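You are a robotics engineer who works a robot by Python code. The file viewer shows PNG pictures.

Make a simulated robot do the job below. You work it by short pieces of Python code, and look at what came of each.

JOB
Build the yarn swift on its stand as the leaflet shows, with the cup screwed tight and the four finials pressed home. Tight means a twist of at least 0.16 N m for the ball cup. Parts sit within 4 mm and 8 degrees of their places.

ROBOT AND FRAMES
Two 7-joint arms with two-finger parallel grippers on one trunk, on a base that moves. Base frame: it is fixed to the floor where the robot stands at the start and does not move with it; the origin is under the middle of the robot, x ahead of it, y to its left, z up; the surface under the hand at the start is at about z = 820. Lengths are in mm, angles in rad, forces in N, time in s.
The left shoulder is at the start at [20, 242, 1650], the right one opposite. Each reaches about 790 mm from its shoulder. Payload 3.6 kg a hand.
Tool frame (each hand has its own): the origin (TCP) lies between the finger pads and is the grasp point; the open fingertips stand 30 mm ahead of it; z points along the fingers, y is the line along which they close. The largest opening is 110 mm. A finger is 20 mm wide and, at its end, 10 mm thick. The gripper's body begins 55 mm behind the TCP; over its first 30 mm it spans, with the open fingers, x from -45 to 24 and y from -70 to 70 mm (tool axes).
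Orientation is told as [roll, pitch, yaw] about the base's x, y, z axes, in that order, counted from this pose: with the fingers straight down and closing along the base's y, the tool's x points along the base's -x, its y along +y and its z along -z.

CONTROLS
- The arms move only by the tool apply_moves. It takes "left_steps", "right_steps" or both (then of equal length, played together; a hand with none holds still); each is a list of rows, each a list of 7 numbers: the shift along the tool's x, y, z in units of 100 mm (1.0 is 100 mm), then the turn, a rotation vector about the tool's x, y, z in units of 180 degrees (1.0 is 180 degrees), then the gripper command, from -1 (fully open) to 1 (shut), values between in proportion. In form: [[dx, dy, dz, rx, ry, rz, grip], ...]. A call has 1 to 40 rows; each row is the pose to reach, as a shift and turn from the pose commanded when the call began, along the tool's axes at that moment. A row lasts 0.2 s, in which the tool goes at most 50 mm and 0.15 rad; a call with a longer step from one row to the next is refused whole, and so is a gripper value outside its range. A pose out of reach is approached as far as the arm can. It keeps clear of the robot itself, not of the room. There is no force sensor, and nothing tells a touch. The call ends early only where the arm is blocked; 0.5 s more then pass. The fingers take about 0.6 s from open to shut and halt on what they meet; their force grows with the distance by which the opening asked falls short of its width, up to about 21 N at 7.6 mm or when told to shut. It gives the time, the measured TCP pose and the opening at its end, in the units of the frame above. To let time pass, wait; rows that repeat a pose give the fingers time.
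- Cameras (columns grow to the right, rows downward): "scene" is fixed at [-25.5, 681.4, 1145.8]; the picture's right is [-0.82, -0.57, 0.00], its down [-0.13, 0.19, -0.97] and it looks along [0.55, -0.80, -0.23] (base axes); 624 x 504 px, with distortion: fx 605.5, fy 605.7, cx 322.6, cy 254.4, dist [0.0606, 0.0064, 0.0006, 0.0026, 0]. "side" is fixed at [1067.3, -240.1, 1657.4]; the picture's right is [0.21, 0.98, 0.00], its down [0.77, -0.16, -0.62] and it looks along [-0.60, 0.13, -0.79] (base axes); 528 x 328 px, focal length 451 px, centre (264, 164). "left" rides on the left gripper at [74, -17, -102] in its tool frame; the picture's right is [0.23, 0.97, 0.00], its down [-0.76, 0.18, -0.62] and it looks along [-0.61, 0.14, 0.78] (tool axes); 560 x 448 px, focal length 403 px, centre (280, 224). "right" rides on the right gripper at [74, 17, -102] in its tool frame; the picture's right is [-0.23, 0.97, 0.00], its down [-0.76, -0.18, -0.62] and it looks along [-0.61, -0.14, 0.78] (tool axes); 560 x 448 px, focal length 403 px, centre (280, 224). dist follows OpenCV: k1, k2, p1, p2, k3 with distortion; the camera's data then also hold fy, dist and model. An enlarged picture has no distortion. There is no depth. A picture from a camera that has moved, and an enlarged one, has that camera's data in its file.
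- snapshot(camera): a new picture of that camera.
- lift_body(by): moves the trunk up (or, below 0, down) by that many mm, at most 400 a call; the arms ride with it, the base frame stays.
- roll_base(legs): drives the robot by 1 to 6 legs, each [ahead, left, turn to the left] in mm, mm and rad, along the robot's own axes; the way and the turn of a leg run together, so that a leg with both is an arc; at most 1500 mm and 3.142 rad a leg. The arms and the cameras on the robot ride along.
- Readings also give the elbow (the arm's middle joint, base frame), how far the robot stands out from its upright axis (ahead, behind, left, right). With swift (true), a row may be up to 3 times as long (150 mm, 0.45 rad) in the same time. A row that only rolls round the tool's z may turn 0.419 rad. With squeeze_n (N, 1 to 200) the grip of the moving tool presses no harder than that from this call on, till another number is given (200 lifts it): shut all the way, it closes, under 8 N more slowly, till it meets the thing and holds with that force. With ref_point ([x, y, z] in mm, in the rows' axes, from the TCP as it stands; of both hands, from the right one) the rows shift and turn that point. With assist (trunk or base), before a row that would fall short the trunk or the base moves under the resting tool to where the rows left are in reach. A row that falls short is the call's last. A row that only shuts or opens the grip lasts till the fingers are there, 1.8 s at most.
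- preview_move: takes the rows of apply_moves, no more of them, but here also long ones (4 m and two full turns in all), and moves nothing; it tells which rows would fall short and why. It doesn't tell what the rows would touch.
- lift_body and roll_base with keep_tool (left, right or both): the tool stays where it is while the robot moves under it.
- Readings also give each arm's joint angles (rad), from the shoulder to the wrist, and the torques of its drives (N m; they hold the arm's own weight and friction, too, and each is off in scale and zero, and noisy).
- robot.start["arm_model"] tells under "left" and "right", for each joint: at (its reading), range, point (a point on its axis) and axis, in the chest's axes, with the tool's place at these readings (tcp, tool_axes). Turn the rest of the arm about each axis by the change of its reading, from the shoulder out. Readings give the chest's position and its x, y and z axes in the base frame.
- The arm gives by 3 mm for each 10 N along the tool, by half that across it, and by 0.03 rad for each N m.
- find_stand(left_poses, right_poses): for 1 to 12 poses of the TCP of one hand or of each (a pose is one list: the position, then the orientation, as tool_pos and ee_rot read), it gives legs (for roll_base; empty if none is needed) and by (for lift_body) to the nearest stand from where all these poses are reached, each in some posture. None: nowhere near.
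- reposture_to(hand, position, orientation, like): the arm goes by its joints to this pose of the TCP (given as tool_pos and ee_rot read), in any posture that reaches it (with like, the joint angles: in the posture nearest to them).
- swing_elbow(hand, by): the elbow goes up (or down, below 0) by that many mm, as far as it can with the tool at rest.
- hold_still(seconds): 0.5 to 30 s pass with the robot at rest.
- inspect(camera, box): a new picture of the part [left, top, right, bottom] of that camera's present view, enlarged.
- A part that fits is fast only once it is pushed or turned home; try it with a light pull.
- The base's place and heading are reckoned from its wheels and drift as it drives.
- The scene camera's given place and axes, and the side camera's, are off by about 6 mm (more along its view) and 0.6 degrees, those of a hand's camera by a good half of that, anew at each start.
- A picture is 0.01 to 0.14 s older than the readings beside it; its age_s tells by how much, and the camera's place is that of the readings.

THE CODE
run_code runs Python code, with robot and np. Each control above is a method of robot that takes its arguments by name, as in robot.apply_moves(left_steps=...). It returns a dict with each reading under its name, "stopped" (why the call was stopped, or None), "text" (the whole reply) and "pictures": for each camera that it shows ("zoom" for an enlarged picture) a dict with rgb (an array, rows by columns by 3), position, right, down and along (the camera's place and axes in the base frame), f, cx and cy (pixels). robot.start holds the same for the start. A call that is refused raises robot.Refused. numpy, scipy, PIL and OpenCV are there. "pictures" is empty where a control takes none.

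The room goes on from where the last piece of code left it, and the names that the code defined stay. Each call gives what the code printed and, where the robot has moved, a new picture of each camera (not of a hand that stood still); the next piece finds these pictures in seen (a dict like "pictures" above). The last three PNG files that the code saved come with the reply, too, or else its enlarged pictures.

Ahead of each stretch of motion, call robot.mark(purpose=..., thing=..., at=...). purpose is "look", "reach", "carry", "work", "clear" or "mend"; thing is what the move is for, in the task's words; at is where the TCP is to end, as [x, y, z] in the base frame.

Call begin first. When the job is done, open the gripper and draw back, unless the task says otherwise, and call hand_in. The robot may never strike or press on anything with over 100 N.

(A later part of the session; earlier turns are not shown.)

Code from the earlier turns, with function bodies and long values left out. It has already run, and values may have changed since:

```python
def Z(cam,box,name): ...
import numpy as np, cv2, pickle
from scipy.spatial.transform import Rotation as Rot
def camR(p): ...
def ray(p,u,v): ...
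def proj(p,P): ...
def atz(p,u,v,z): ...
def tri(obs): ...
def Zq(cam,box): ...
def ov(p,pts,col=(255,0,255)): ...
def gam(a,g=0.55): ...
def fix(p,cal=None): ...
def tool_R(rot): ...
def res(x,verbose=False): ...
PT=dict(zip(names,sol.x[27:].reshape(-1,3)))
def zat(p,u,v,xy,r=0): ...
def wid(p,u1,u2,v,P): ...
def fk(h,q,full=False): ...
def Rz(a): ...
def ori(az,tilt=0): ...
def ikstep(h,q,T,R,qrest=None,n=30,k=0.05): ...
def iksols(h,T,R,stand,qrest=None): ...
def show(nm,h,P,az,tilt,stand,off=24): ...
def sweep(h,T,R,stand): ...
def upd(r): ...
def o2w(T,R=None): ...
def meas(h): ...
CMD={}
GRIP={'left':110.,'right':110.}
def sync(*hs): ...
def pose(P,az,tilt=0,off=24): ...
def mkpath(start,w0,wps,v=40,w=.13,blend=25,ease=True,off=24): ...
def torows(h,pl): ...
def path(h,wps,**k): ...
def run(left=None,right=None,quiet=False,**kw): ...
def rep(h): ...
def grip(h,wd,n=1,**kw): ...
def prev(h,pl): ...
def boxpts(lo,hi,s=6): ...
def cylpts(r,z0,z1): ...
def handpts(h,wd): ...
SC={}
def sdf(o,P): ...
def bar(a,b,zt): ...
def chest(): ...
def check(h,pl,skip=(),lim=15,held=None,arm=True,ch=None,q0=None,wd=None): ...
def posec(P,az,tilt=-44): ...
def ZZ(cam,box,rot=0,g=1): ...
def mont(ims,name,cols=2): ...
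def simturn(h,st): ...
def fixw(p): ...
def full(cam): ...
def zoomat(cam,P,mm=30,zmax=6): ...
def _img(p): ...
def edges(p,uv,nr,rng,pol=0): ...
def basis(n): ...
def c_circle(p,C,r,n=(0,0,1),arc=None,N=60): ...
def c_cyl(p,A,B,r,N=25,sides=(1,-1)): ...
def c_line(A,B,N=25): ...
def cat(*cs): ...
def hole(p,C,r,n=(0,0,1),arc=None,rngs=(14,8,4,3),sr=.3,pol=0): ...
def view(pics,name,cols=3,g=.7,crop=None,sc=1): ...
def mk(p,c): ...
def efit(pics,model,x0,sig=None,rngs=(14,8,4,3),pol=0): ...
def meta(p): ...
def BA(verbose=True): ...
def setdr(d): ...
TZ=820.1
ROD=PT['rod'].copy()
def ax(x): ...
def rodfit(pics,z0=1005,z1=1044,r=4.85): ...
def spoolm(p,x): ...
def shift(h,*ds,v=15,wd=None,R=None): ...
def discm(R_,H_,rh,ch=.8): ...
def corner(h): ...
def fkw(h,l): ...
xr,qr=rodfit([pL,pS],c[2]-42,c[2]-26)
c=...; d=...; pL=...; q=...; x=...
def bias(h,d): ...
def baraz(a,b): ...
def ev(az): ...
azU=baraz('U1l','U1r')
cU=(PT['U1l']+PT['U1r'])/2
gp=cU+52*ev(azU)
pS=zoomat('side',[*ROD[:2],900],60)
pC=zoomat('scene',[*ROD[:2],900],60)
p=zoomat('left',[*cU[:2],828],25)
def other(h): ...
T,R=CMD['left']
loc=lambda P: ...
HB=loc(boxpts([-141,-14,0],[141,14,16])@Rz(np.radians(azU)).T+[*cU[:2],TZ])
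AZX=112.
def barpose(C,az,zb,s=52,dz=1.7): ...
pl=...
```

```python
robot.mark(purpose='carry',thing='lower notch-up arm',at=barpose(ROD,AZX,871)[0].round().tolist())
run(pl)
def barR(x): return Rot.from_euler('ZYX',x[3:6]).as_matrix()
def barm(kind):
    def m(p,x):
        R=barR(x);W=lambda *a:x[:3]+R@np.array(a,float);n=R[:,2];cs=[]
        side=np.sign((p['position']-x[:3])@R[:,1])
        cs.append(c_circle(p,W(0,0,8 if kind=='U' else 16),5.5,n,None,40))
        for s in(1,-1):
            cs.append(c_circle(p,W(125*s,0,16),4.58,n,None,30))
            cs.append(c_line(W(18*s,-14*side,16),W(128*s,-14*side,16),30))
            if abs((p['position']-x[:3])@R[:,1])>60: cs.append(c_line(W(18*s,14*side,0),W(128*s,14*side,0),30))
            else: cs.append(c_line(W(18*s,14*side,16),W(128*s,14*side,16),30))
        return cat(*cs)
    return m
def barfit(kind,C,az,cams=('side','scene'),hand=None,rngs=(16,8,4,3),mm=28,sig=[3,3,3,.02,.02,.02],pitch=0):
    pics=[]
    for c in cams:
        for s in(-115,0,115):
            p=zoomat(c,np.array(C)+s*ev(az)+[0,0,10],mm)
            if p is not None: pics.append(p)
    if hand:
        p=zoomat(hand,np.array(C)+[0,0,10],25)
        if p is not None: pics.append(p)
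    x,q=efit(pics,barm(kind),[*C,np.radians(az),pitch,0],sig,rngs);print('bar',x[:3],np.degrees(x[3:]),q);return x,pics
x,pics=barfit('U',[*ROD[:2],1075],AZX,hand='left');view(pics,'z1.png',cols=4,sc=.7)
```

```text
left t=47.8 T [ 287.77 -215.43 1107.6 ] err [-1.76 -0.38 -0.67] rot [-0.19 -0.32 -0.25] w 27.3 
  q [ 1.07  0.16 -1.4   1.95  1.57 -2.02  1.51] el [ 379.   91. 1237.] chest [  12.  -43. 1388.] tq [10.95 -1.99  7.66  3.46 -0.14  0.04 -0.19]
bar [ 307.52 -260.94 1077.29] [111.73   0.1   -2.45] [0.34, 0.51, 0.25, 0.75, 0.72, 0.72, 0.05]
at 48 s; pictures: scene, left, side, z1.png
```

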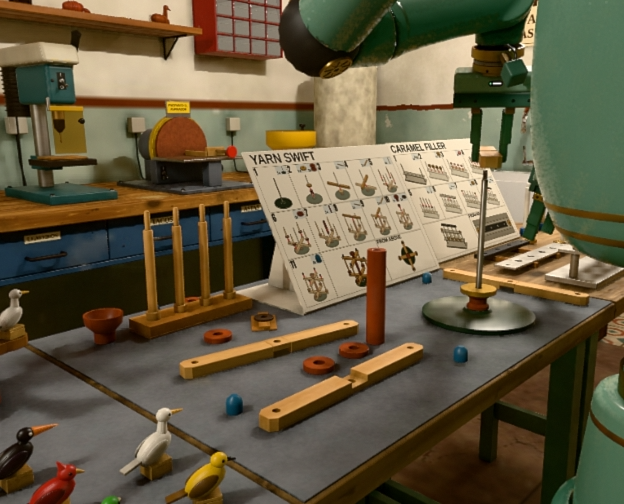

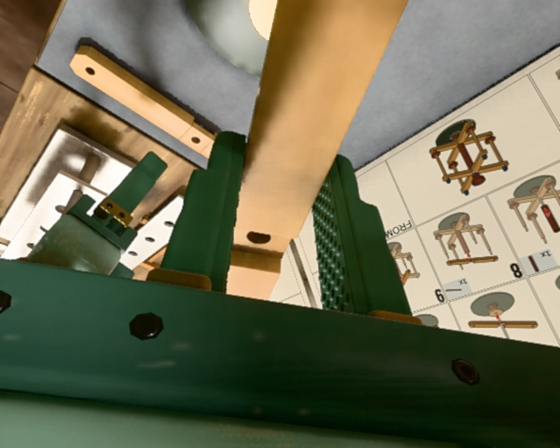

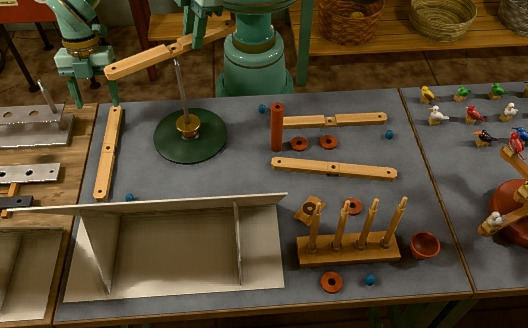

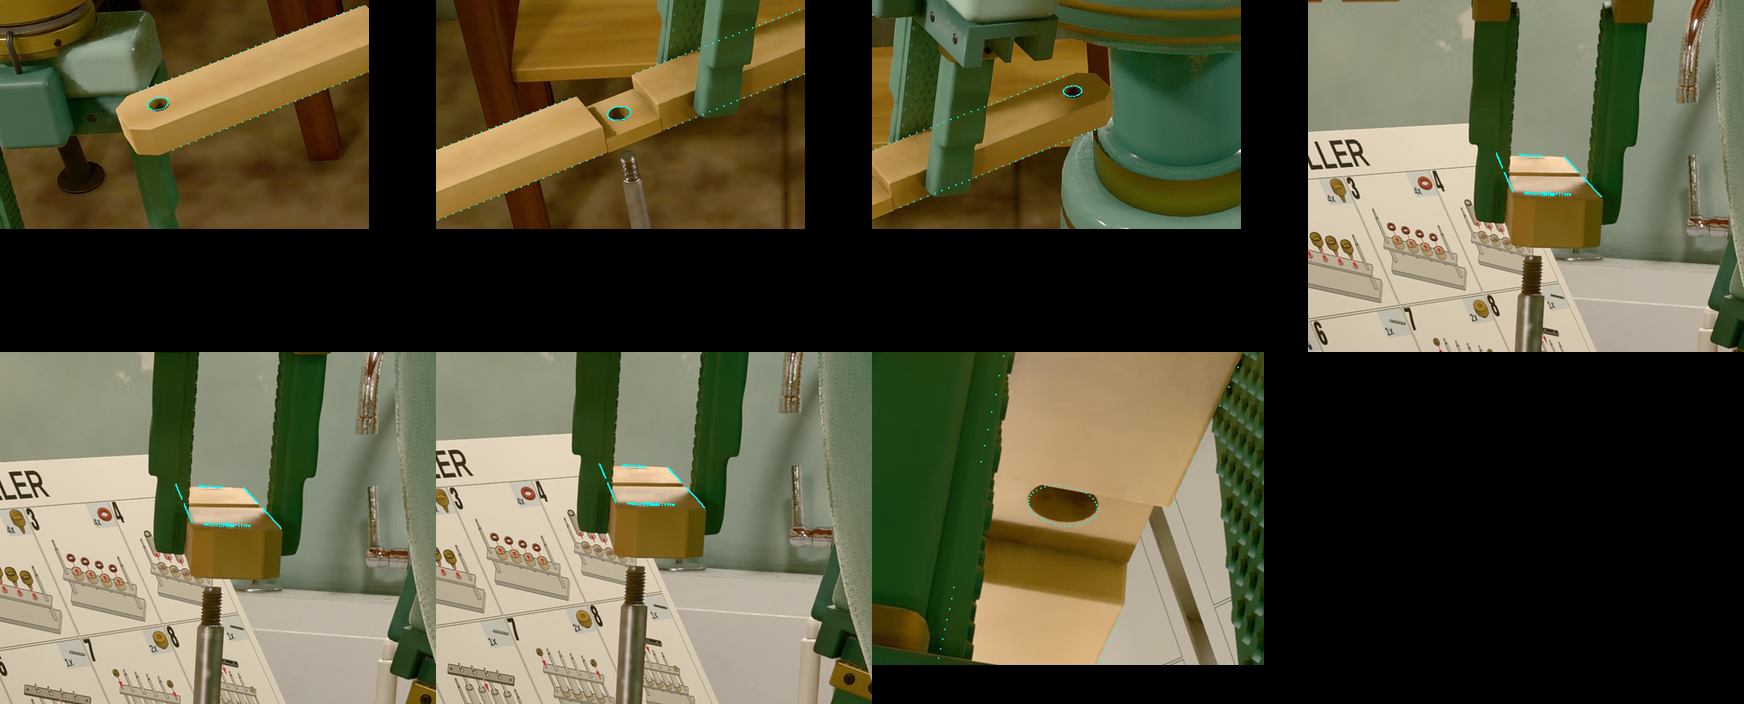

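```python
pS=zoomat('side',[*ROD[:2],1060],20);pC=zoomat('scene',[*ROD[:2],1060],20)
xr,qr=rodfit([pS,pC],1025,1044);print(xr,qr)
for p in pics: p['marks']=[]
x2,q=efit(pics[:4],barm('U'),[*x[:4],0,0],[3,3,3,.02,.02,.002],(6,4,3));print(x2[:3],np.degrees(x2[3:]),q)
c,r_,q=hole(pics[1],x2[:3]+[0,0,8],5.5,rngs=(4,3));print(c,r_,q)
c,r_,q=hole(pics[-1],x2[:3]+[0,0,8],5.5,arc=(60,300),rngs=(12,6,4,3));print(c,r_,q)
print(tri([(pics[1],*proj(pics[1],hole(pics[1],x2[:3]+[0,0,8],5.5,rngs=(4,3))[0])),(pics[-1],*proj(pics[-1],c))]))
view([pics[1],pics[3],pics[-1]],'z1.png')
```

```text
[ 308.42 -261.36    4.86] [0.94, 0.96]
[ 307.52 -261.03 1077.28] [111.72   0.1   -0.05] [0.27, 0.34, 0.23, 0.75]
[ 307.42 -261.   1085.28] 5.4858126823365945 1.0
[ 306.58 -260.1  1085.28] 5.502063778165749 1.0
(array([ 306.93, -260.92, 1084.79]), array([0.14, 0.14]))
at 48 s; pictures: z1.png
```

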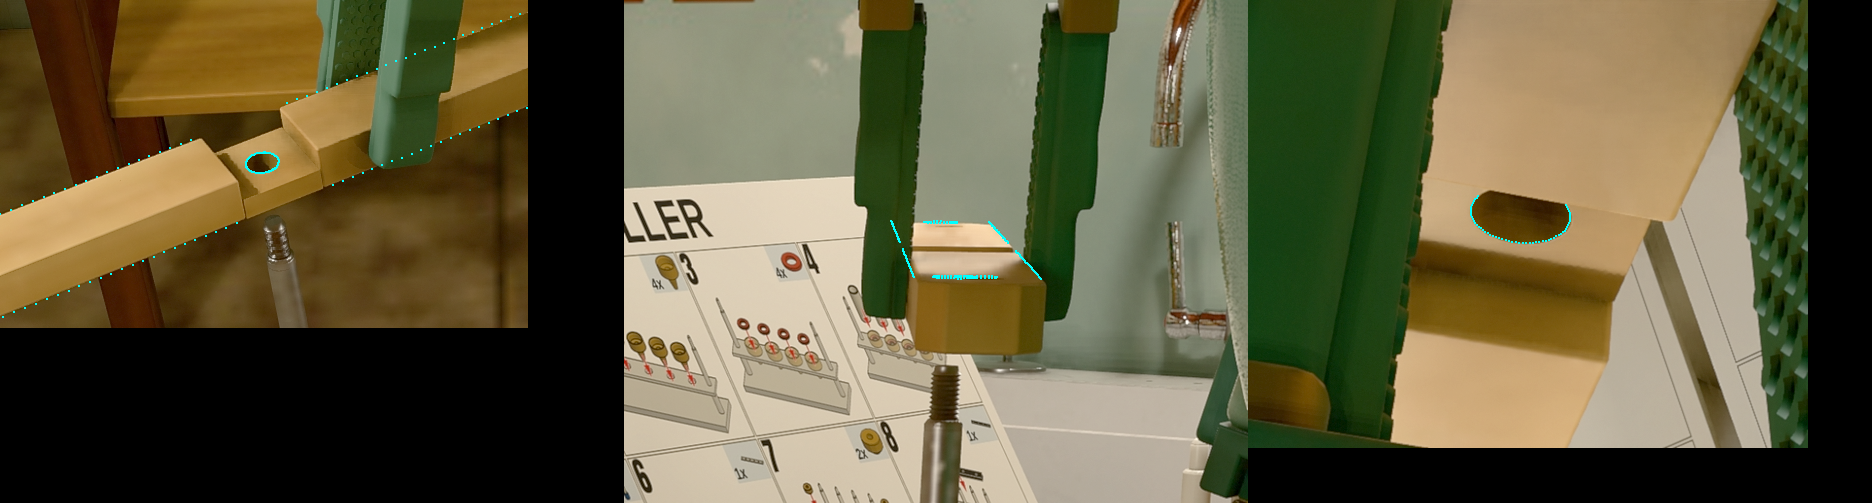

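```python
run(shift('left',[1.0,-.4,-6],[1.0,-.4,-45],v=12))
x,pics=barfit('U',[308.4,-261.4,1032],111.7,cams=('side',),hand=None,sig=[.3,2,2,.01,.02,.002],rngs=(10,6,4,3))
view(pics+[zoomat('scene',[*ROD[:2],1040],20)],'z1.png',cols=4,sc=.7)
if abs(x[2]-1032)<2 and abs(np.degrees(x[4]))<1.5:
    pl=shift('left',[0,0,870.6-x[2]],v=28);check('left',pl,held=HB,skip=('rod','brass'),lim=25);run(pl)
    x,pics=barfit('U',[308.4,-261.4,870.6],111.7,sig=[1,2,2,.01,.02,.002],rngs=(10,6,4,3));view(pics[:5],'z2.png',cols=3,sc=.7)
```

```text
left t=49.2 T [ 290.58 -215.69 1063.5 ] err [ 0.05 -0.25  0.23] rot [-0.18  0.11 -0.19] w 27.3 
  q [ 0.97  0.17 -1.43  1.88  1.41 -1.92  1.4 ] el [ 367.  102. 1209.] chest [  12.  -43. 1388.] tq [11.21 -2.32  7.    3.81 -0.18  0.   -0.14]
bar [ 308.36 -261.84 1031.11] [111.65  -0.09  -0.03] [0.27, 0.33, 0.26]
left 7 rows; held-spool 6@6; body-rod 15@2; fing-spool 19@6
  qend [ 0.72  0.13 -1.53  1.48  0.97 -1.44  1.04] 
  qmin [ 0.72  0.13 -1.53  1.48  0.97 -1.89  1.04] qmax [ 0.94  0.17 -1.44  1.86  1.36 -1.44  1.37]
left t=51.0 T [ 291.08 -215.79  902.8 ] err [ 0.55 -0.34  0.04] rot [-0.29  0.06 -0.19] w 27.3 
  q [ 0.72  0.14 -1.53  1.49  0.96 -1.43  1.03] el [ 313.  109. 1150.] chest [  12.  -44. 1388.] tq [ 9.46 -3.03  5.4   4.84 -0.2   0.01 -0.12]
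bar [ 309.11 -261.72  869.83] [111.54  -0.12  -0.02] [0.39, 0.46, 0.4, 0.63, 0.64, 0.63]
at 51 s; pictures: scene, left, side, z1.png, z2.png
```

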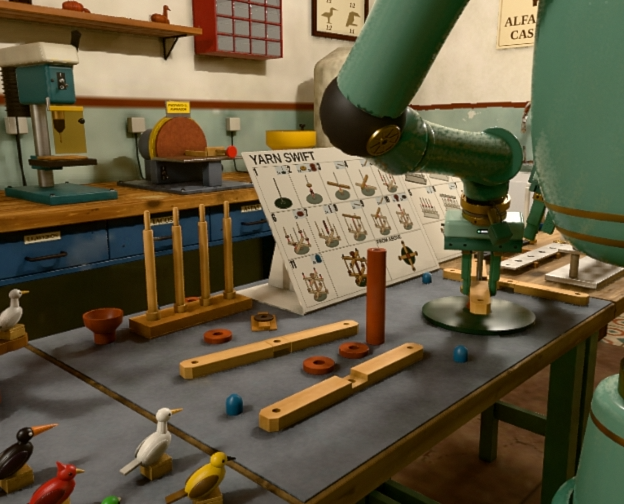

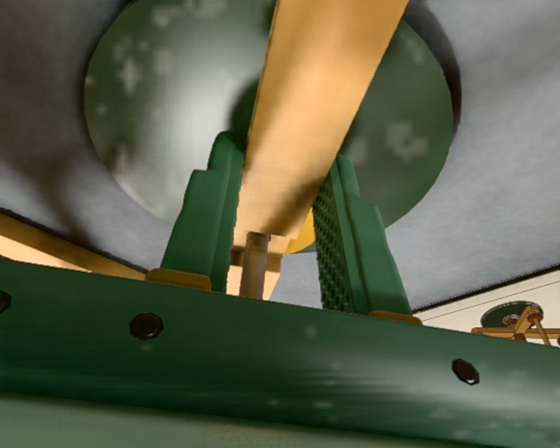

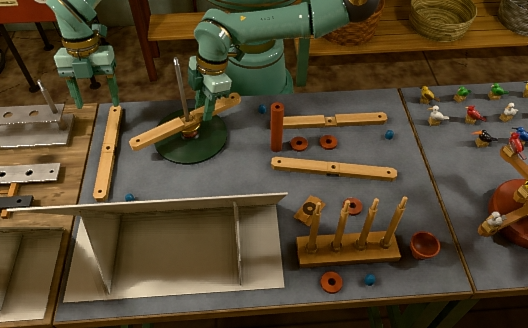

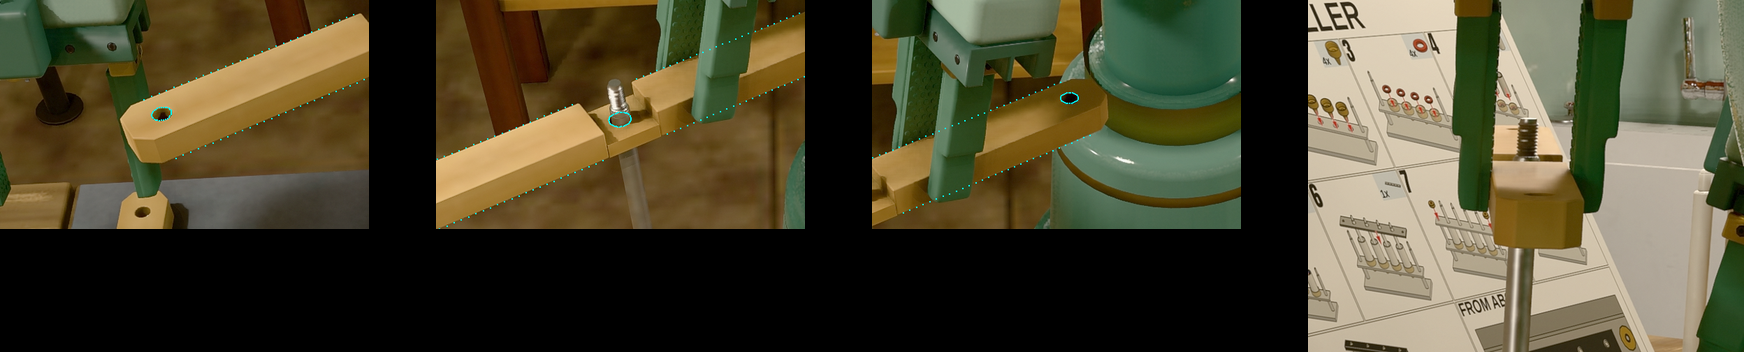

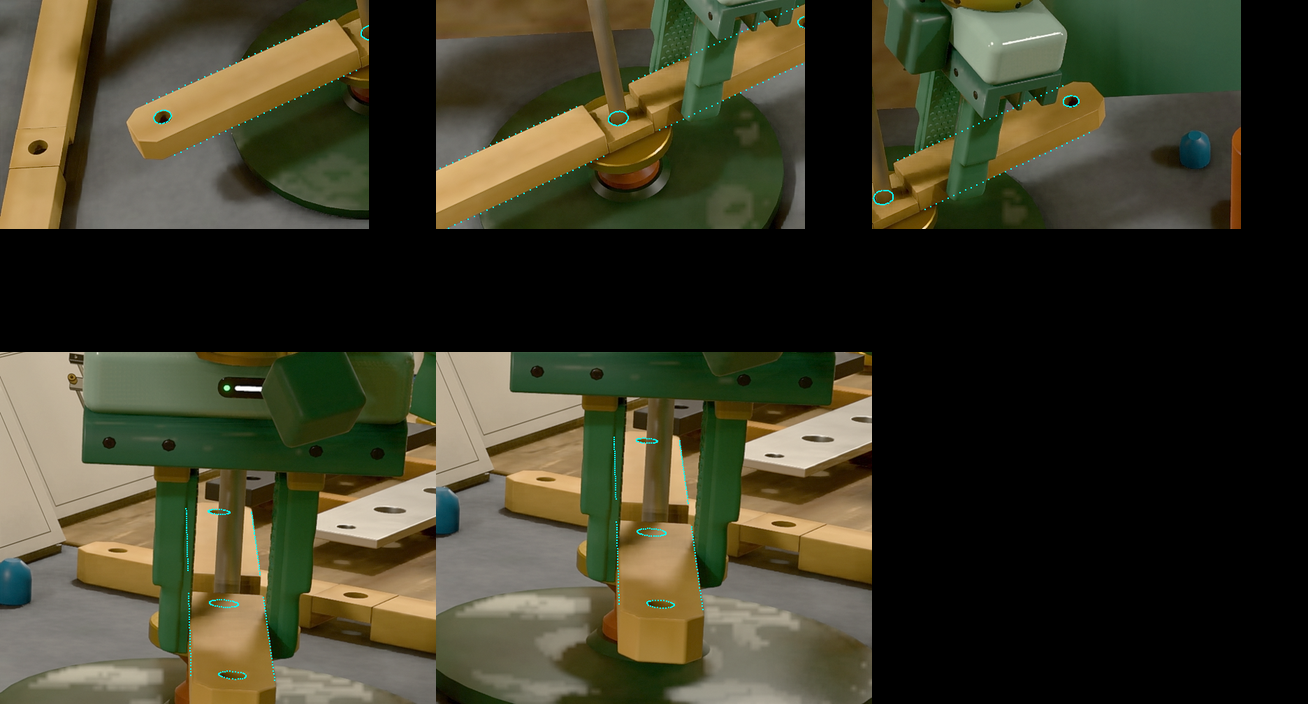

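```python
for k in list(SC):
    if k.startswith('oh_'): del SC[k]
SC['X1']=bar(ROD+125*ev(111.6),ROD-125*ev(111.6),886.2)
robot.mark(purpose='clear',thing='lower notch-up arm',at=[430,20,1090])
grip('left',50,quiet=True)
azD=baraz('D2n','D2f');cD=(PT['D2n']+PT['D2f'])/2;print(azD,cD,PT['D2c'])
T,R=CMD['left']
pl=path('left',[(T+20*ev(112)+[0,0,45],R,50),(*pose([300,-120,1020],125,-10),44),(*pose([450,20,1075],160,0),34)])
pr=path('right',[(*barpose(cD,azD,850),46)])
check('left',pl);check('right',pr)
robot.mark(purpose='reach',thing='lower notch-down arm',at=barpose(cD,azD,TZ)[0].round().tolist())
run(pl,pr)
x,pics=barfit('U',[308.4,-261.4,870],111.6,sig=[1,2,2,.03,.02,.002],rngs=(10,6,4,3));XU=x
p=zoomat('right',[*cD[:2],836],25);print(hole(p,[*cD[:2],836.1],5.5,rngs=(20,10,5,3)));view([p]+pics[:2],'z1.png',sc=.7)
```

```text
171.97319766740281 [ 316.49 -457.17  836.03] [ 316.56 -457.03  836.16]
left 11 rows; fing-X1 10@0
  qend [ 1.03  0.85 -1.2   1.98  1.89 -2.03  1.76] 
  qmin [ 0.73  0.17 -1.52  1.59  1.   -2.04  1.1 ] qmax [ 1.03  0.85 -1.2   2.14  1.89 -1.52  1.76]
right 3 rows; 
  qend [ 0.05  0.32 -0.17  1.62  0.8  -1.58  0.4 ] 
  qmin [ 0.04  0.32 -0.17  1.62  0.8  -1.82  0.4 ] qmax [ 0.05  0.33 -0.12  1.8   0.92 -1.58  0.52]
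left t=54.2 T [ 451.02   20.   1098.  ] err [ 1.02  0.   -1.  ] rot [-0.17 -0.12  0.1 ] w 34.4 
  q [ 1.06  0.86 -1.24  1.98  1.88 -1.98  1.74] el [ 382.  303. 1281.] chest [  12.  -43. 1388.] tq [10.68  2.37  7.31  2.47 -0.06  0.   -0.12]
right t=54.2 T [ 266.63 -450.89  883.6 ] err [-0.24 -0.72  0.33] rot [0.08 0.15 0.35] w 45.5 
  q [ 0.05  0.33 -0.17  1.62  0.81 -1.58  0.4 ] el [ -61. -373. 1095.] chest [  12.  -43. 1388.] tq [7.14 3.41 2.97 3.48 0.05 0.1  0.08]
bar [ 309.06 -261.62  869.89] [111.48  -0.11  -0.05] [0.43, 0.57, 0.46, 0.69, 0.67, 0.63]
(array([ 315.4 , -456.03,  836.1 ]), np.float64(5.442616101899073), 1.0)
at 54 s; pictures: scene, right, left, side, z1.png
```

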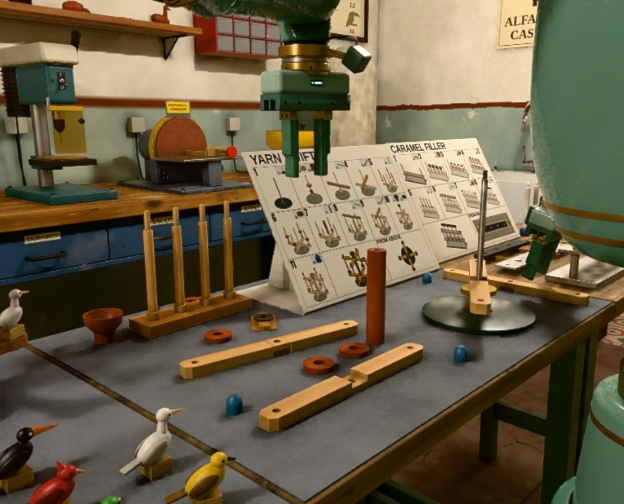

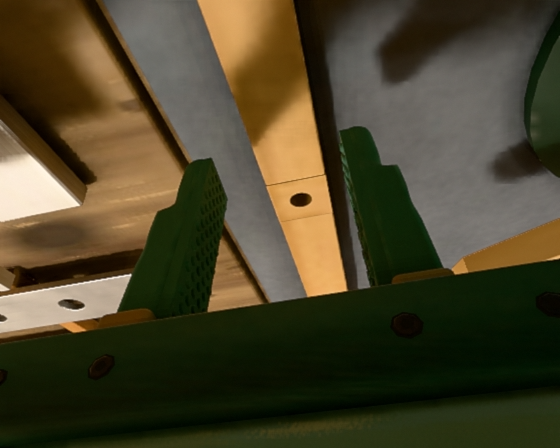

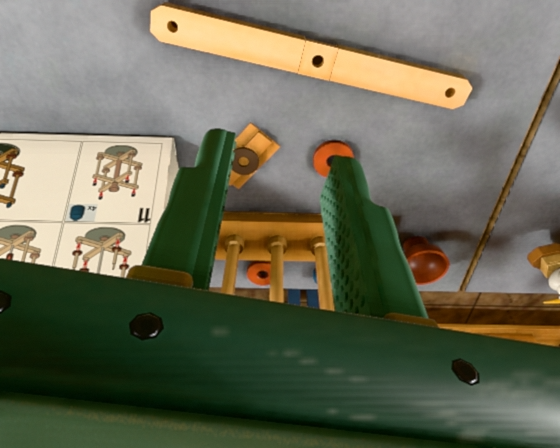

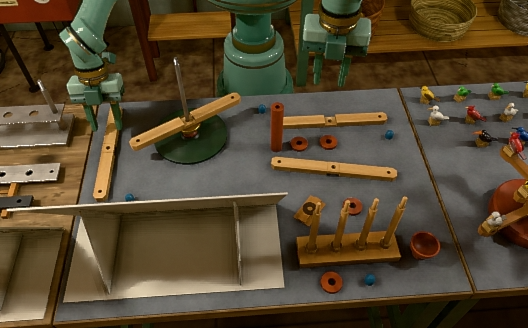

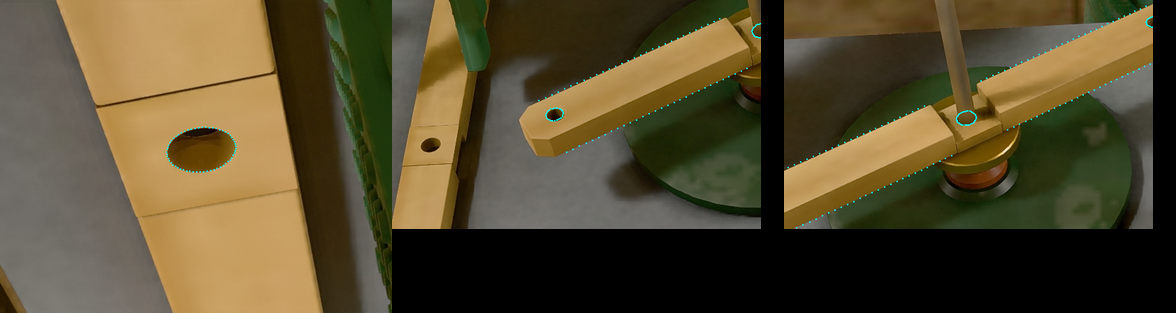

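```python
run(path('right',[(*barpose(cD+[-.3,1,0],azD,TZ),44)],v=16),quiet=True);grip('right',0)
T,R=CMD['right'];HB=(boxpts([-141,-14,0],[141,14,16])@Rz(np.radians(azD)).T+[*cD[:2],TZ]-T)@R;del SC['D2']
AZY=201.5
pr=path('right',[barpose(cD,azD,900),barpose([335,-430],182,1040),barpose([318,-300],199,1098),barpose(ROD,AZY,1075)])
check('right',pr,held=HB,lim=25);print(prev('right',pr))
```

```text
Traceback (most recent call last):
  File "code47", line 2, in <module>
    run(path('right',[(*barpose(cD+[-.3,1,0],azD,TZ),44)],v=16),quiet=True);grip('right',0)
    ~~~^^^^^^^^^^^^^^^^^^^^^^^^^^^^^^^^^^^^^^^^^^^^^^^^^^^^^^^^^^^^^^^^^^^^
Refused: row 1 steps farther than a row can; nothing moved
at 54 s; pictures: scene, side
```

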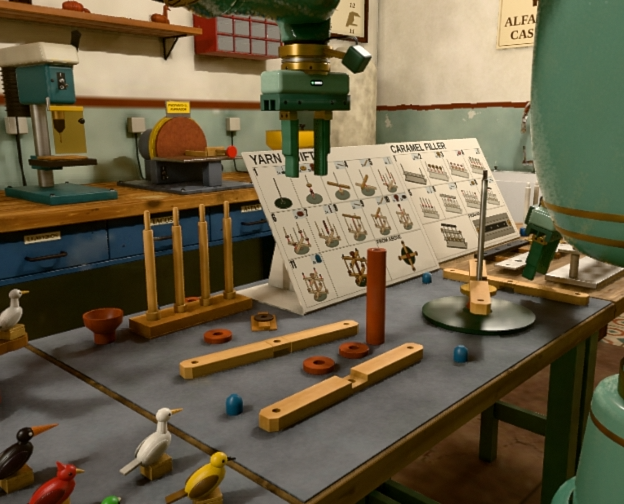

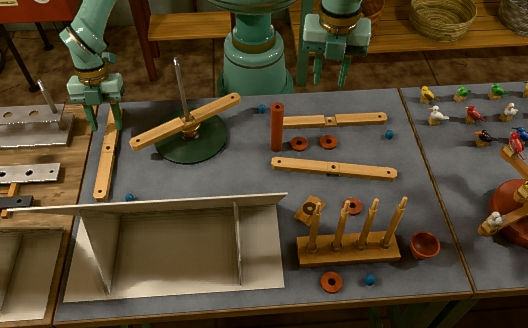

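```python
class PL(list): pass
def path(h,wps,**k):
    p=PL(mkpath(CMD[h],GRIP[h],wps,**k));p.h=h;return p
_run=run
def run(*ps,**kw):
    for p in ps: kw[p.h]=list(p)
    return _run(**kw)
run(path('right',[(*barpose(cD+[-.3,1,0],azD,TZ),44)],v=16),quiet=True);grip('right',0)
T,R=CMD['right'];HB=(boxpts([-141,-14,0],[141,14,16])@Rz(np.radians(azD)).T+[*cD[:2],TZ]-T)@R;del SC['D2']
AZY=201.5
pr=path('right',[barpose(cD,azD,900),barpose([335,-430],182,1040),barpose([318,-300],199,1098),barpose(ROD,AZY,1075)])
check('right',pr,held=HB,lim=25);print(prev('right',pr))
```

```text
right t=56.3 T [ 266.02 -450.    852.7 ] err [-0.55 -0.82 -0.67] rot [0.2  0.25 0.32] w 27.2 
  q [ 0.06  0.31 -0.2   1.5   0.75 -1.45  0.34] el [ -59. -373. 1091.] chest [  12.  -43. 1388.] tq [6.49 3.97 2.82 3.45 0.   0.2  0.02]
right 11 rows; held-table 7@0; fing-table 9@0; held-rod 14@10
  qend [ 0.37  0.39 -0.59  2.32  1.84 -2.77  1.41] 
  qmin [ 0.04  0.32 -0.59  1.59  0.79 -2.77  0.38] qmax [ 0.41  0.47 -0.09  2.32  1.92 -1.54  1.42]
every row is in reach
at 56 s; pictures: scene, right, side
```

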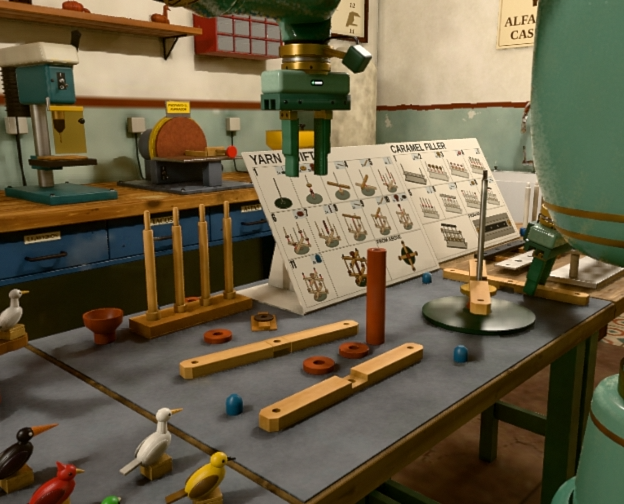

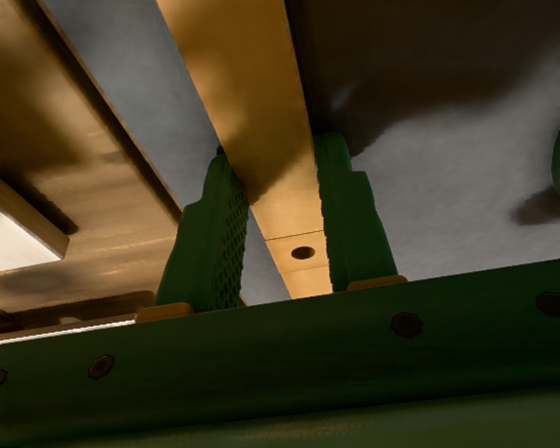

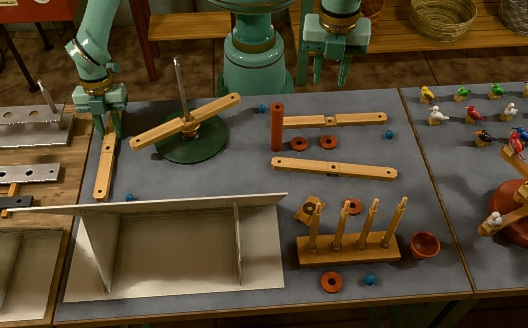

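```python
robot.mark(purpose='carry',thing='lower notch-down arm',at=barpose(ROD,AZY,871)[0].round().tolist())
run(pr)
x,pics=barfit('D',[*ROD[:2],1075],AZY,hand=None,sig=[3,3,3,.02,.02,.002])
p=zoomat('right',x[:3]+[0,0,16],25);c,r_,q=hole(p,x[:3]+[0,0,16],5.5,rngs=(20,10,5,3));print(c,r_,q)
view(pics+[p],'z1.png',cols=4,sc=.7)
```

```text
right t=59.0 T [ 262.13 -279.93 1107.5 ] err [ 0.45 -0.07 -0.77] rot [-0.07  0.02  0.3 ] w 27.2 
  q [ 0.5   0.54 -0.74  2.32  1.71 -2.45  1.31] el [  24. -464. 1152.] chest [  12.  -44. 1388.] tq [ 8.5   1.99  4.87  1.81 -0.01  0.14  0.05]
bar [ 308.76 -261.94 1074.  ] [201.69  -0.11  -0.06] [0.26, 0.42, 0.39, 0.14, 0.12, 0.03]
[ 310.07 -260.99 1090.  ] 5.484470501483391 1.0
at 59 s; pictures: scene, right, side, z1.png
```

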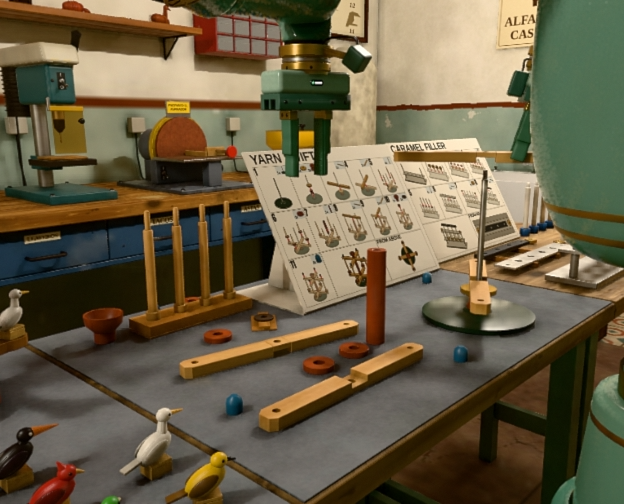

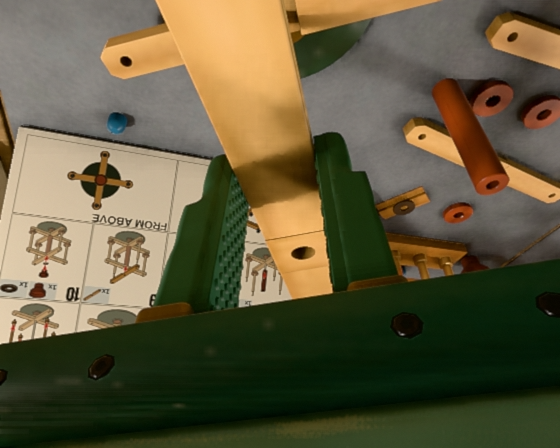

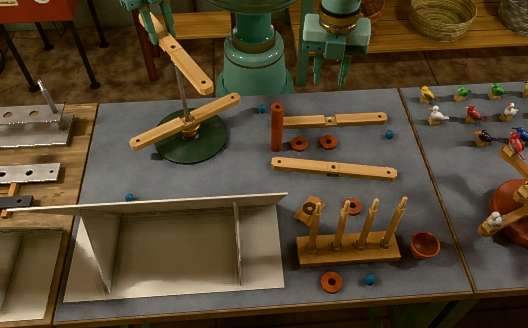

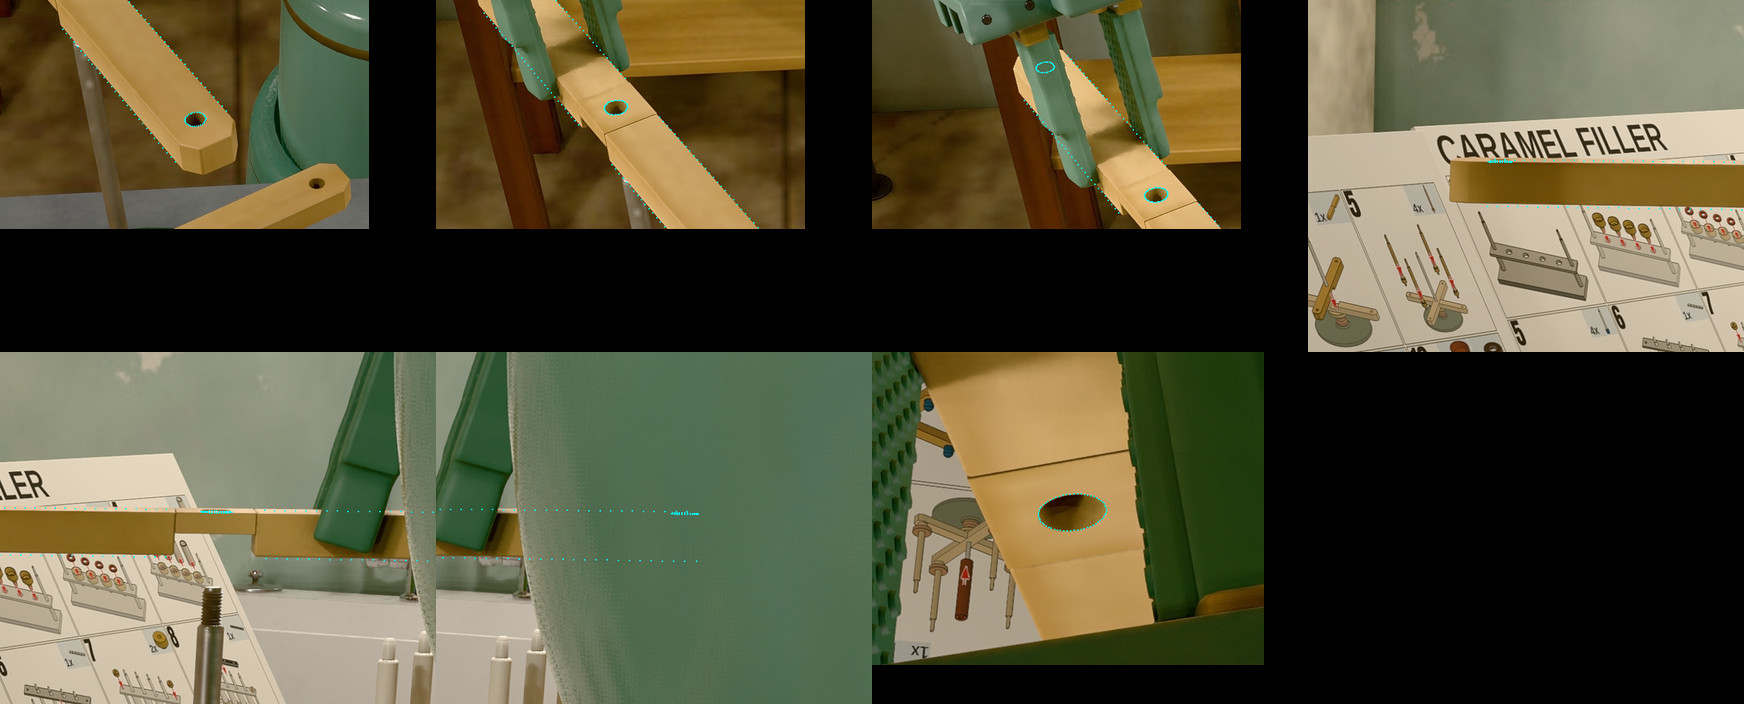

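```python
BD={'w':14.,'t':16.}
def barm(kind,free=False):
    def m(p,x):
        w,t=(x[6],x[7]) if free else (BD['w'],BD['t'])
        R=barR(x);W=lambda *a:x[:3]+R@np.array(a,float);n=R[:,2];cs=[];v=(p['position']-x[:3])@R
        side=np.sign(v[1]);steep=v[2]/np.linalg.norm(v)>.2
        if steep: cs.append(c_circle(p,W(0,0,t/2 if kind=='U' else t),5.5,n,None,40))
        if abs(v[1])>300:
            for s in(1,-1): cs.append(c_line(W(s*(w+.4),w*side,(t/2+1 if kind=='U' else 1)),W(s*(w+.4),w*side,(t-1 if kind=='U' else t/2-1)),10)) if kind=='D' else None
        for s in(1,-1):
            if steep: cs.append(c_circle(p,W(125*s,0,t),4.58,n,None,30))
            cs.append(c_line(W(18*s,-w*side,t),W(128*s,-w*side,t),30))
            if abs(v[1])>60: cs.append(c_line(W(18*s,w*side,0),W(128*s,w*side,0),30))
            else: cs.append(c_line(W(18*s,w*side,t),W(128*s,w*side,t),30))
        return cat(*cs)
    return m
for p in pics: p['marks']=[]
x2,q=efit(pics[:5],barm('D',True),[*x,14,16],[3,3,3,.02,.02,.002,1,1],(8,6,4,3));print(x2[:3],np.degrees(x2[3:6]),x2[6:],q)
cD1=(PT['D1l']+PT['D1r'])/2;az1=baraz('D1l','D1r')
pp=[zoomat(c,cD1+s*ev(az1),28) for c in('side','scene') for s in(-100,0,100)]
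x3,q=efit(pp,barm('D',True),[*cD1[:2],TZ,np.radians(az1),0,0,14,16],[3,3,3,.02,.002,.002,1,1],(8,6,4,3));print(x3[:3],np.degrees(x3[3:6]),x3[6:],q)
view([pics[1],pics[4],pp[4]],'z1.png')
```

```text
[ 307.67 -262.09 1074.86] [201.64   0.    -0.06] [14.06 14.19] [0.37, 0.53, 0.43, 0.36, 0.44]
[485.26  47.88 820.9 ] [70.66  0.    0.02] [13.83 14.98] [0.51, 0.62, 0.49, 0.41, 0.5, 0.35]
at 59 s; pictures: z1.png
```

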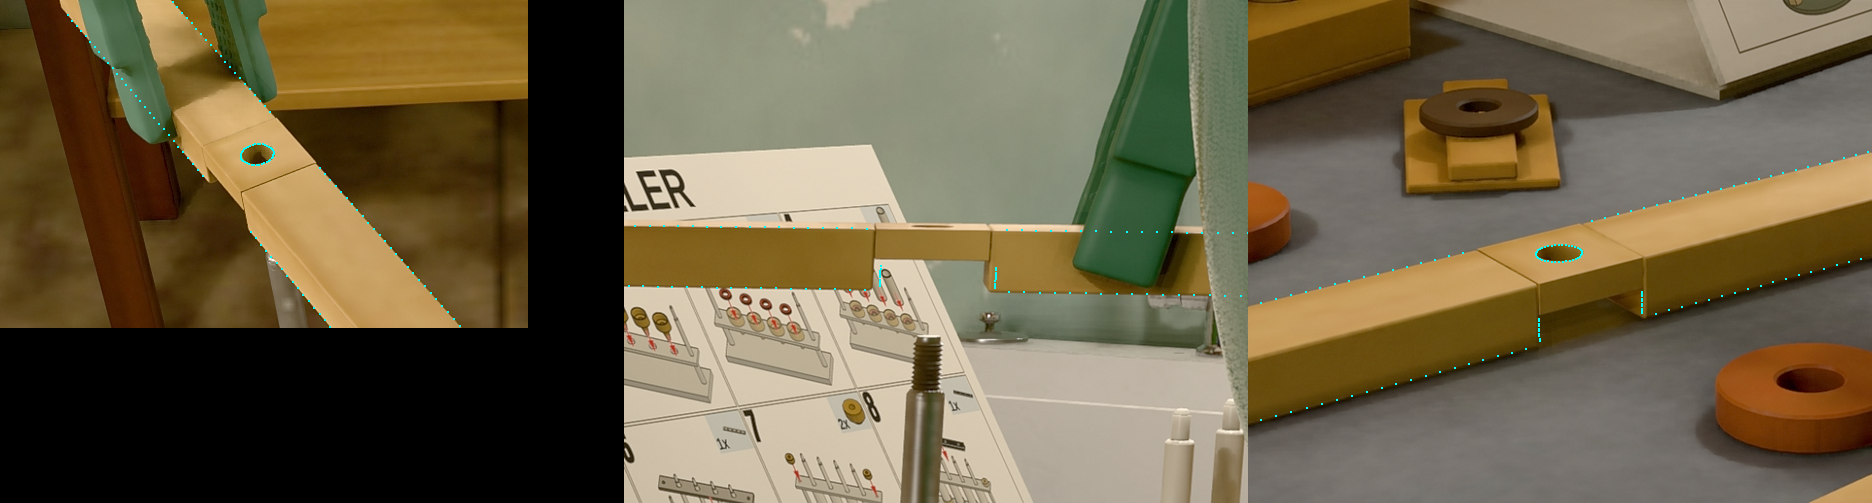

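```python
BD={'w':13.85,'t':15.3}
run(shift('right',[.3,.5,-8],[.3,.5,-50],v=13),quiet=True)
x,pics=barfit('D',[308.4,-261.4,1024.5],201.6,cams=('side',),sig=[.3,2,2,.01,.02,.002],rngs=(10,6,4,3))
if abs(x[2]-1024.5)<2.5 and abs(np.degrees(x[4]))<1.5:
    pl=shift('right',[0,0,-134.5],v=28);check('right',pl,held=HB,skip=('rod',),lim=25);run(pl)
    x,pics=barfit('D',[308.4,-261.4,890],201.6,sig=[2,2,2,.01,.02,.002],rngs=(10,6,4,3))
    view([zoomat('scene',[*ROD[:2],890],10),zoomat('side',[*ROD[:2],890],10),zoomat('right',[*ROD[:2],895],28)],'z2.png')
view(pics[:5],'z1.png',cols=3,sc=.7)
```

```text
bar [ 308.4  -262.02 1024.74] [202.11   1.26   0.  ] [0.07, 0.21, 0.17]
right 6 rows; held-X1 4@5; body-rod 15@2; held-brass 20@5; fing-X1 21@5
  qend [ 0.12  0.43 -0.7   1.91  0.91 -1.72  0.54] 
  qmin [ 0.12  0.43 -0.7   1.91  0.91 -2.26  0.54] qmax [ 0.27  0.45 -0.66  2.22  1.35 -1.72  0.97]
right t=62.1 T [ 260.91 -278.75  925.4 ] err [-1.07  0.62  1.63] rot [-0.19 -0.27  0.18] w 27.2 
  q [ 0.13  0.44 -0.72  1.92  0.91 -1.71  0.55] el [ -55. -399. 1100.] chest [  12.  -44. 1388.] tq [ 4.79  1.02  2.34  2.86  0.33  0.33 -0.01]
bar [ 308.53 -260.75  889.41] [202.3    1.02   0.02] [0.06, 0.23, 0.22, 0.05, 0.1, 0.05]
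at 62 s; pictures: scene, right, side, z2.png, z1.png
```

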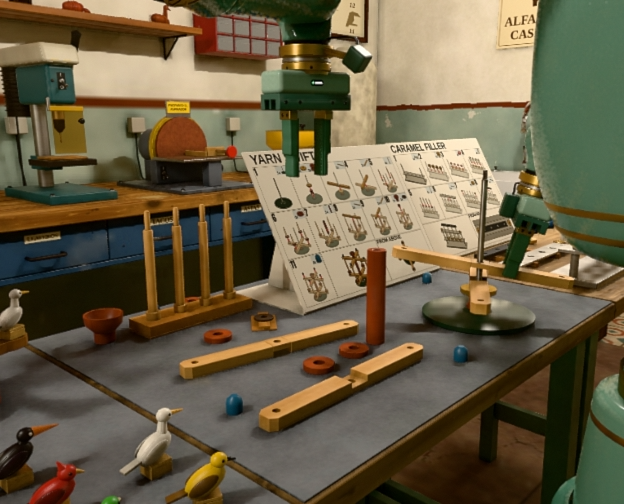

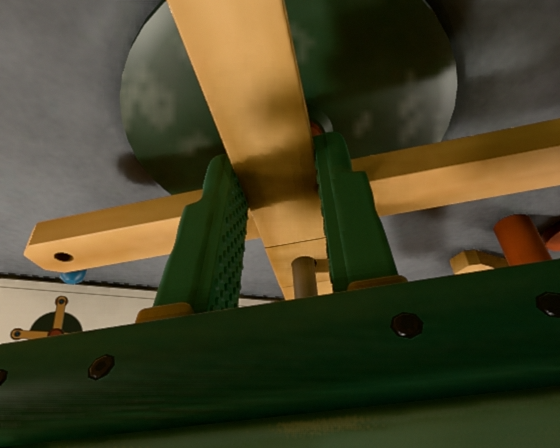

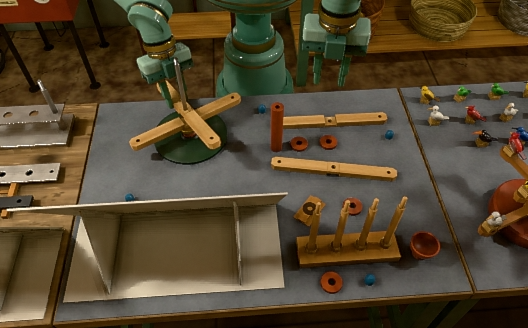

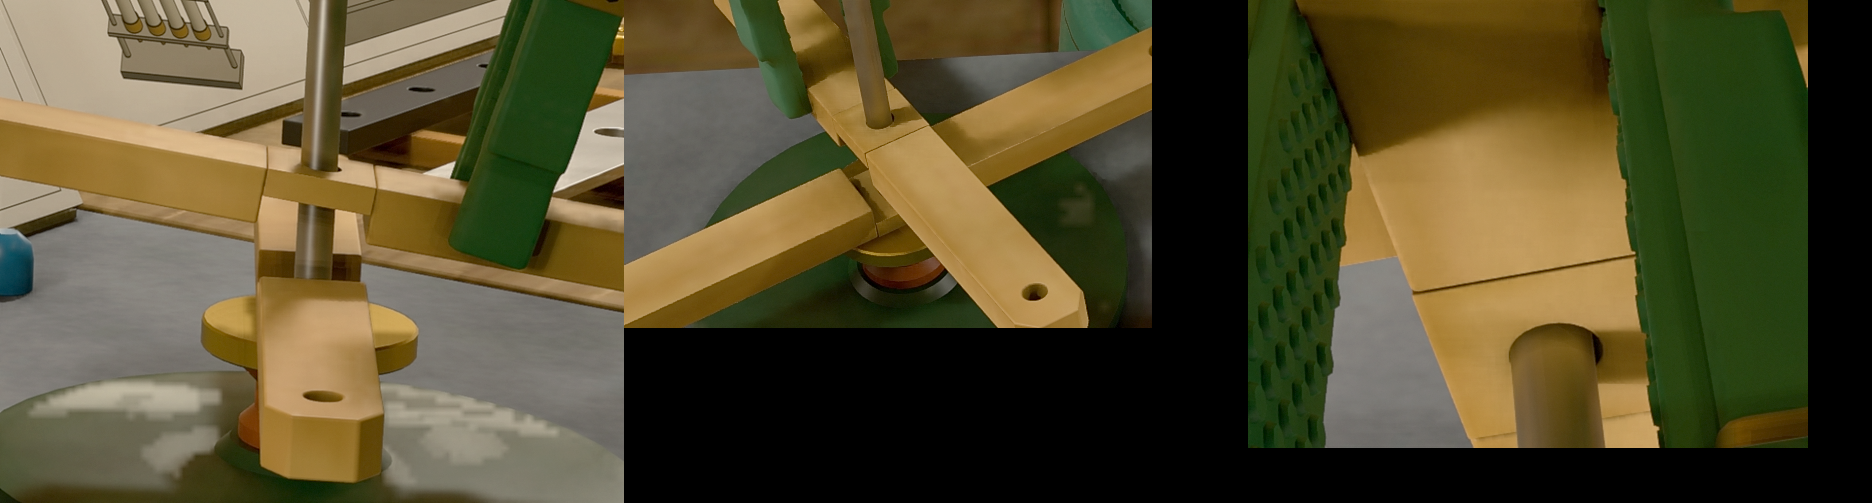

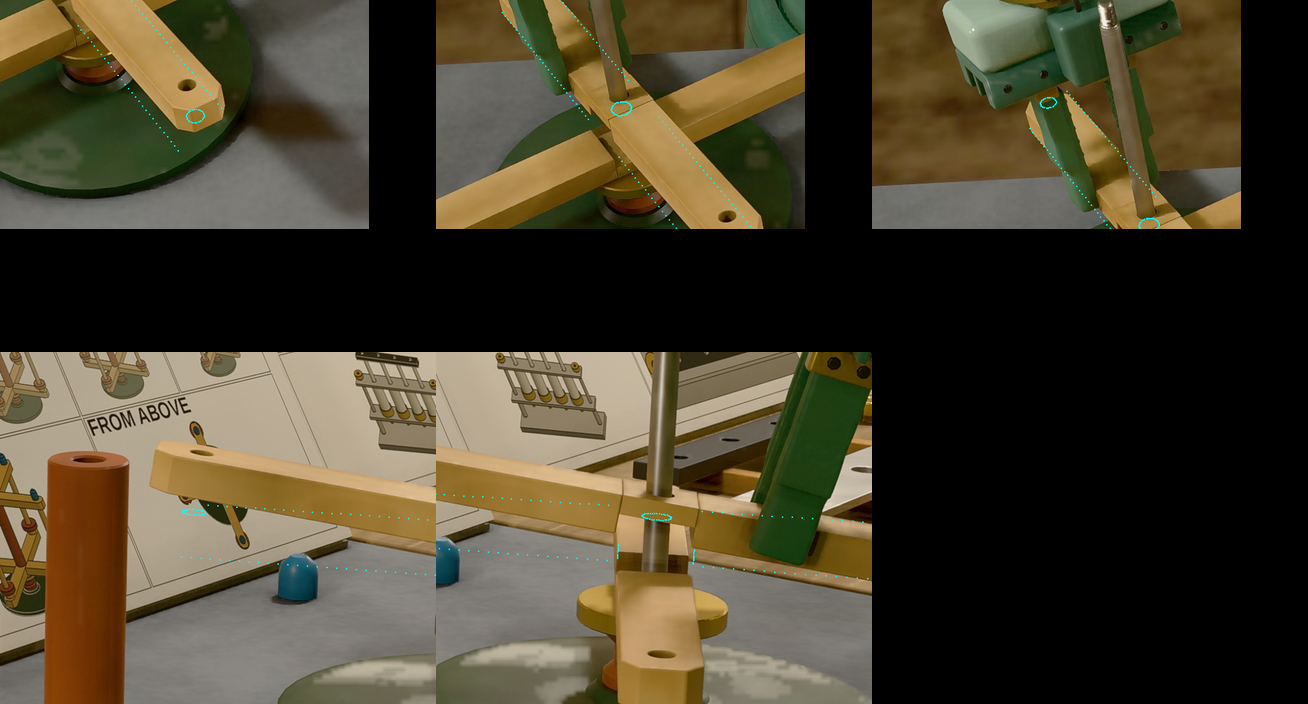

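```python
x,pics=barfit('D',[309.2,-261.2,896.5],201.9,pitch=np.radians(6),sig=[2,2,3,.01,.03,.003],rngs=(20,14,8,4,3))
pS=zoomat('side',[*ROD[:2],1040],20);pC=zoomat('scene',[*ROD[:2],1040],20)
print(rodfit([pS,pC],1025,1044))
view(pics[:5]+[pC],'z1.png',cols=3,sc=.7)
```

```text
bar [ 309.75 -260.39  898.9 ] [201.54   7.85   0.22] [0.38, 0.64, 0.34, 0.33, 0.45, 0.31]
(array([ 308.37, -261.28,    4.89]), [0.98, 0.94])
at 62 s; pictures: z1.png
```

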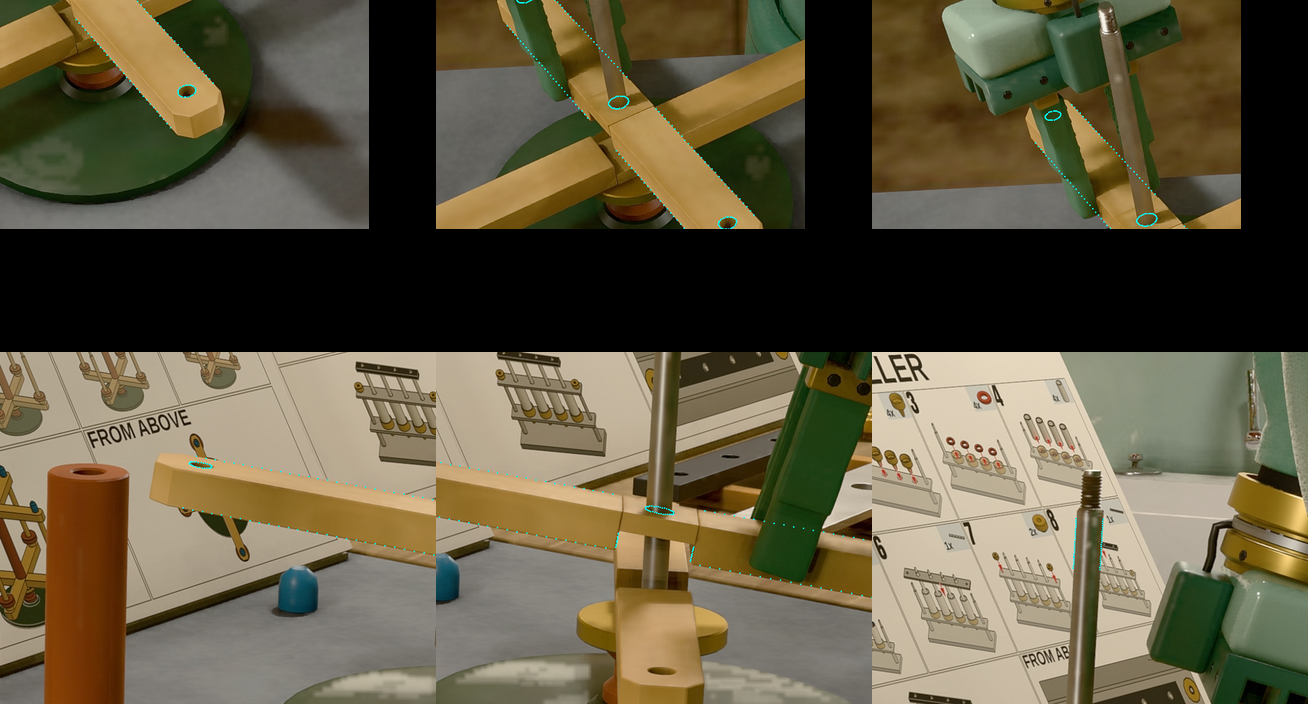

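```python
def about(h,P,rv,d=(0,0,0)):
    T,R=CMD[h];Q=Rot.from_rotvec(rv).as_matrix();return P+Q@(T-P)+np.array(d,float),Q@R
Rb=barR(x);Ph=x[:3]+Rb@[0,0,11.5];print(Ph)
g=about('right',Ph,-Rb[:,1]*x[4],[308.4-Ph[0],-261.4-Ph[1],-5])
robot.mark(purpose='mend',thing='lower notch-down arm',at=g[0].round().tolist())
pr=path('right',[g],v=6,w=.05);check('right',pr);run(pr)
x,pics=barfit('D',[308.4,-261.4,893.8],201.5,sig=[2,2,3,.01,.03,.003],rngs=(20,14,8,4,3))
view([zoomat('scene',[*ROD[:2],890],10),zoomat('side',[*ROD[:2],890],10),zoomat('right',[*ROD[:2],905],20)],'z2.png')
```

```text
[ 308.28 -260.92  910.29]
right 4 rows; body-rod 5@3
  qend [ 0.2   0.37 -0.73  1.85  1.02 -1.94  0.66] 
  qmin [ 0.14  0.37 -0.73  1.85  0.93 -1.94  0.57] qmax [ 0.2   0.42 -0.72  1.9   1.02 -1.75  0.66]
right t=63.2 T [ 262.8  -277.32  925.3 ] err [-1.44  1.65 -0.15] rot [ 0.22  0.07 -0.03] w 27.2 
  q [ 0.2   0.37 -0.73  1.85  1.02 -1.94  0.66] el [ -30. -391. 1100.] chest [  12.  -43. 1388.] tq [7.36 0.19 3.6  3.18 0.07 0.08 0.09]
bar [ 308.18 -261.43  892.37] [201.42  -0.06   0.15] [0.39, 0.47, 0.25, 0.33, 0.45, 0.31]
at 63 s; pictures: scene, right, side, z2.png
```

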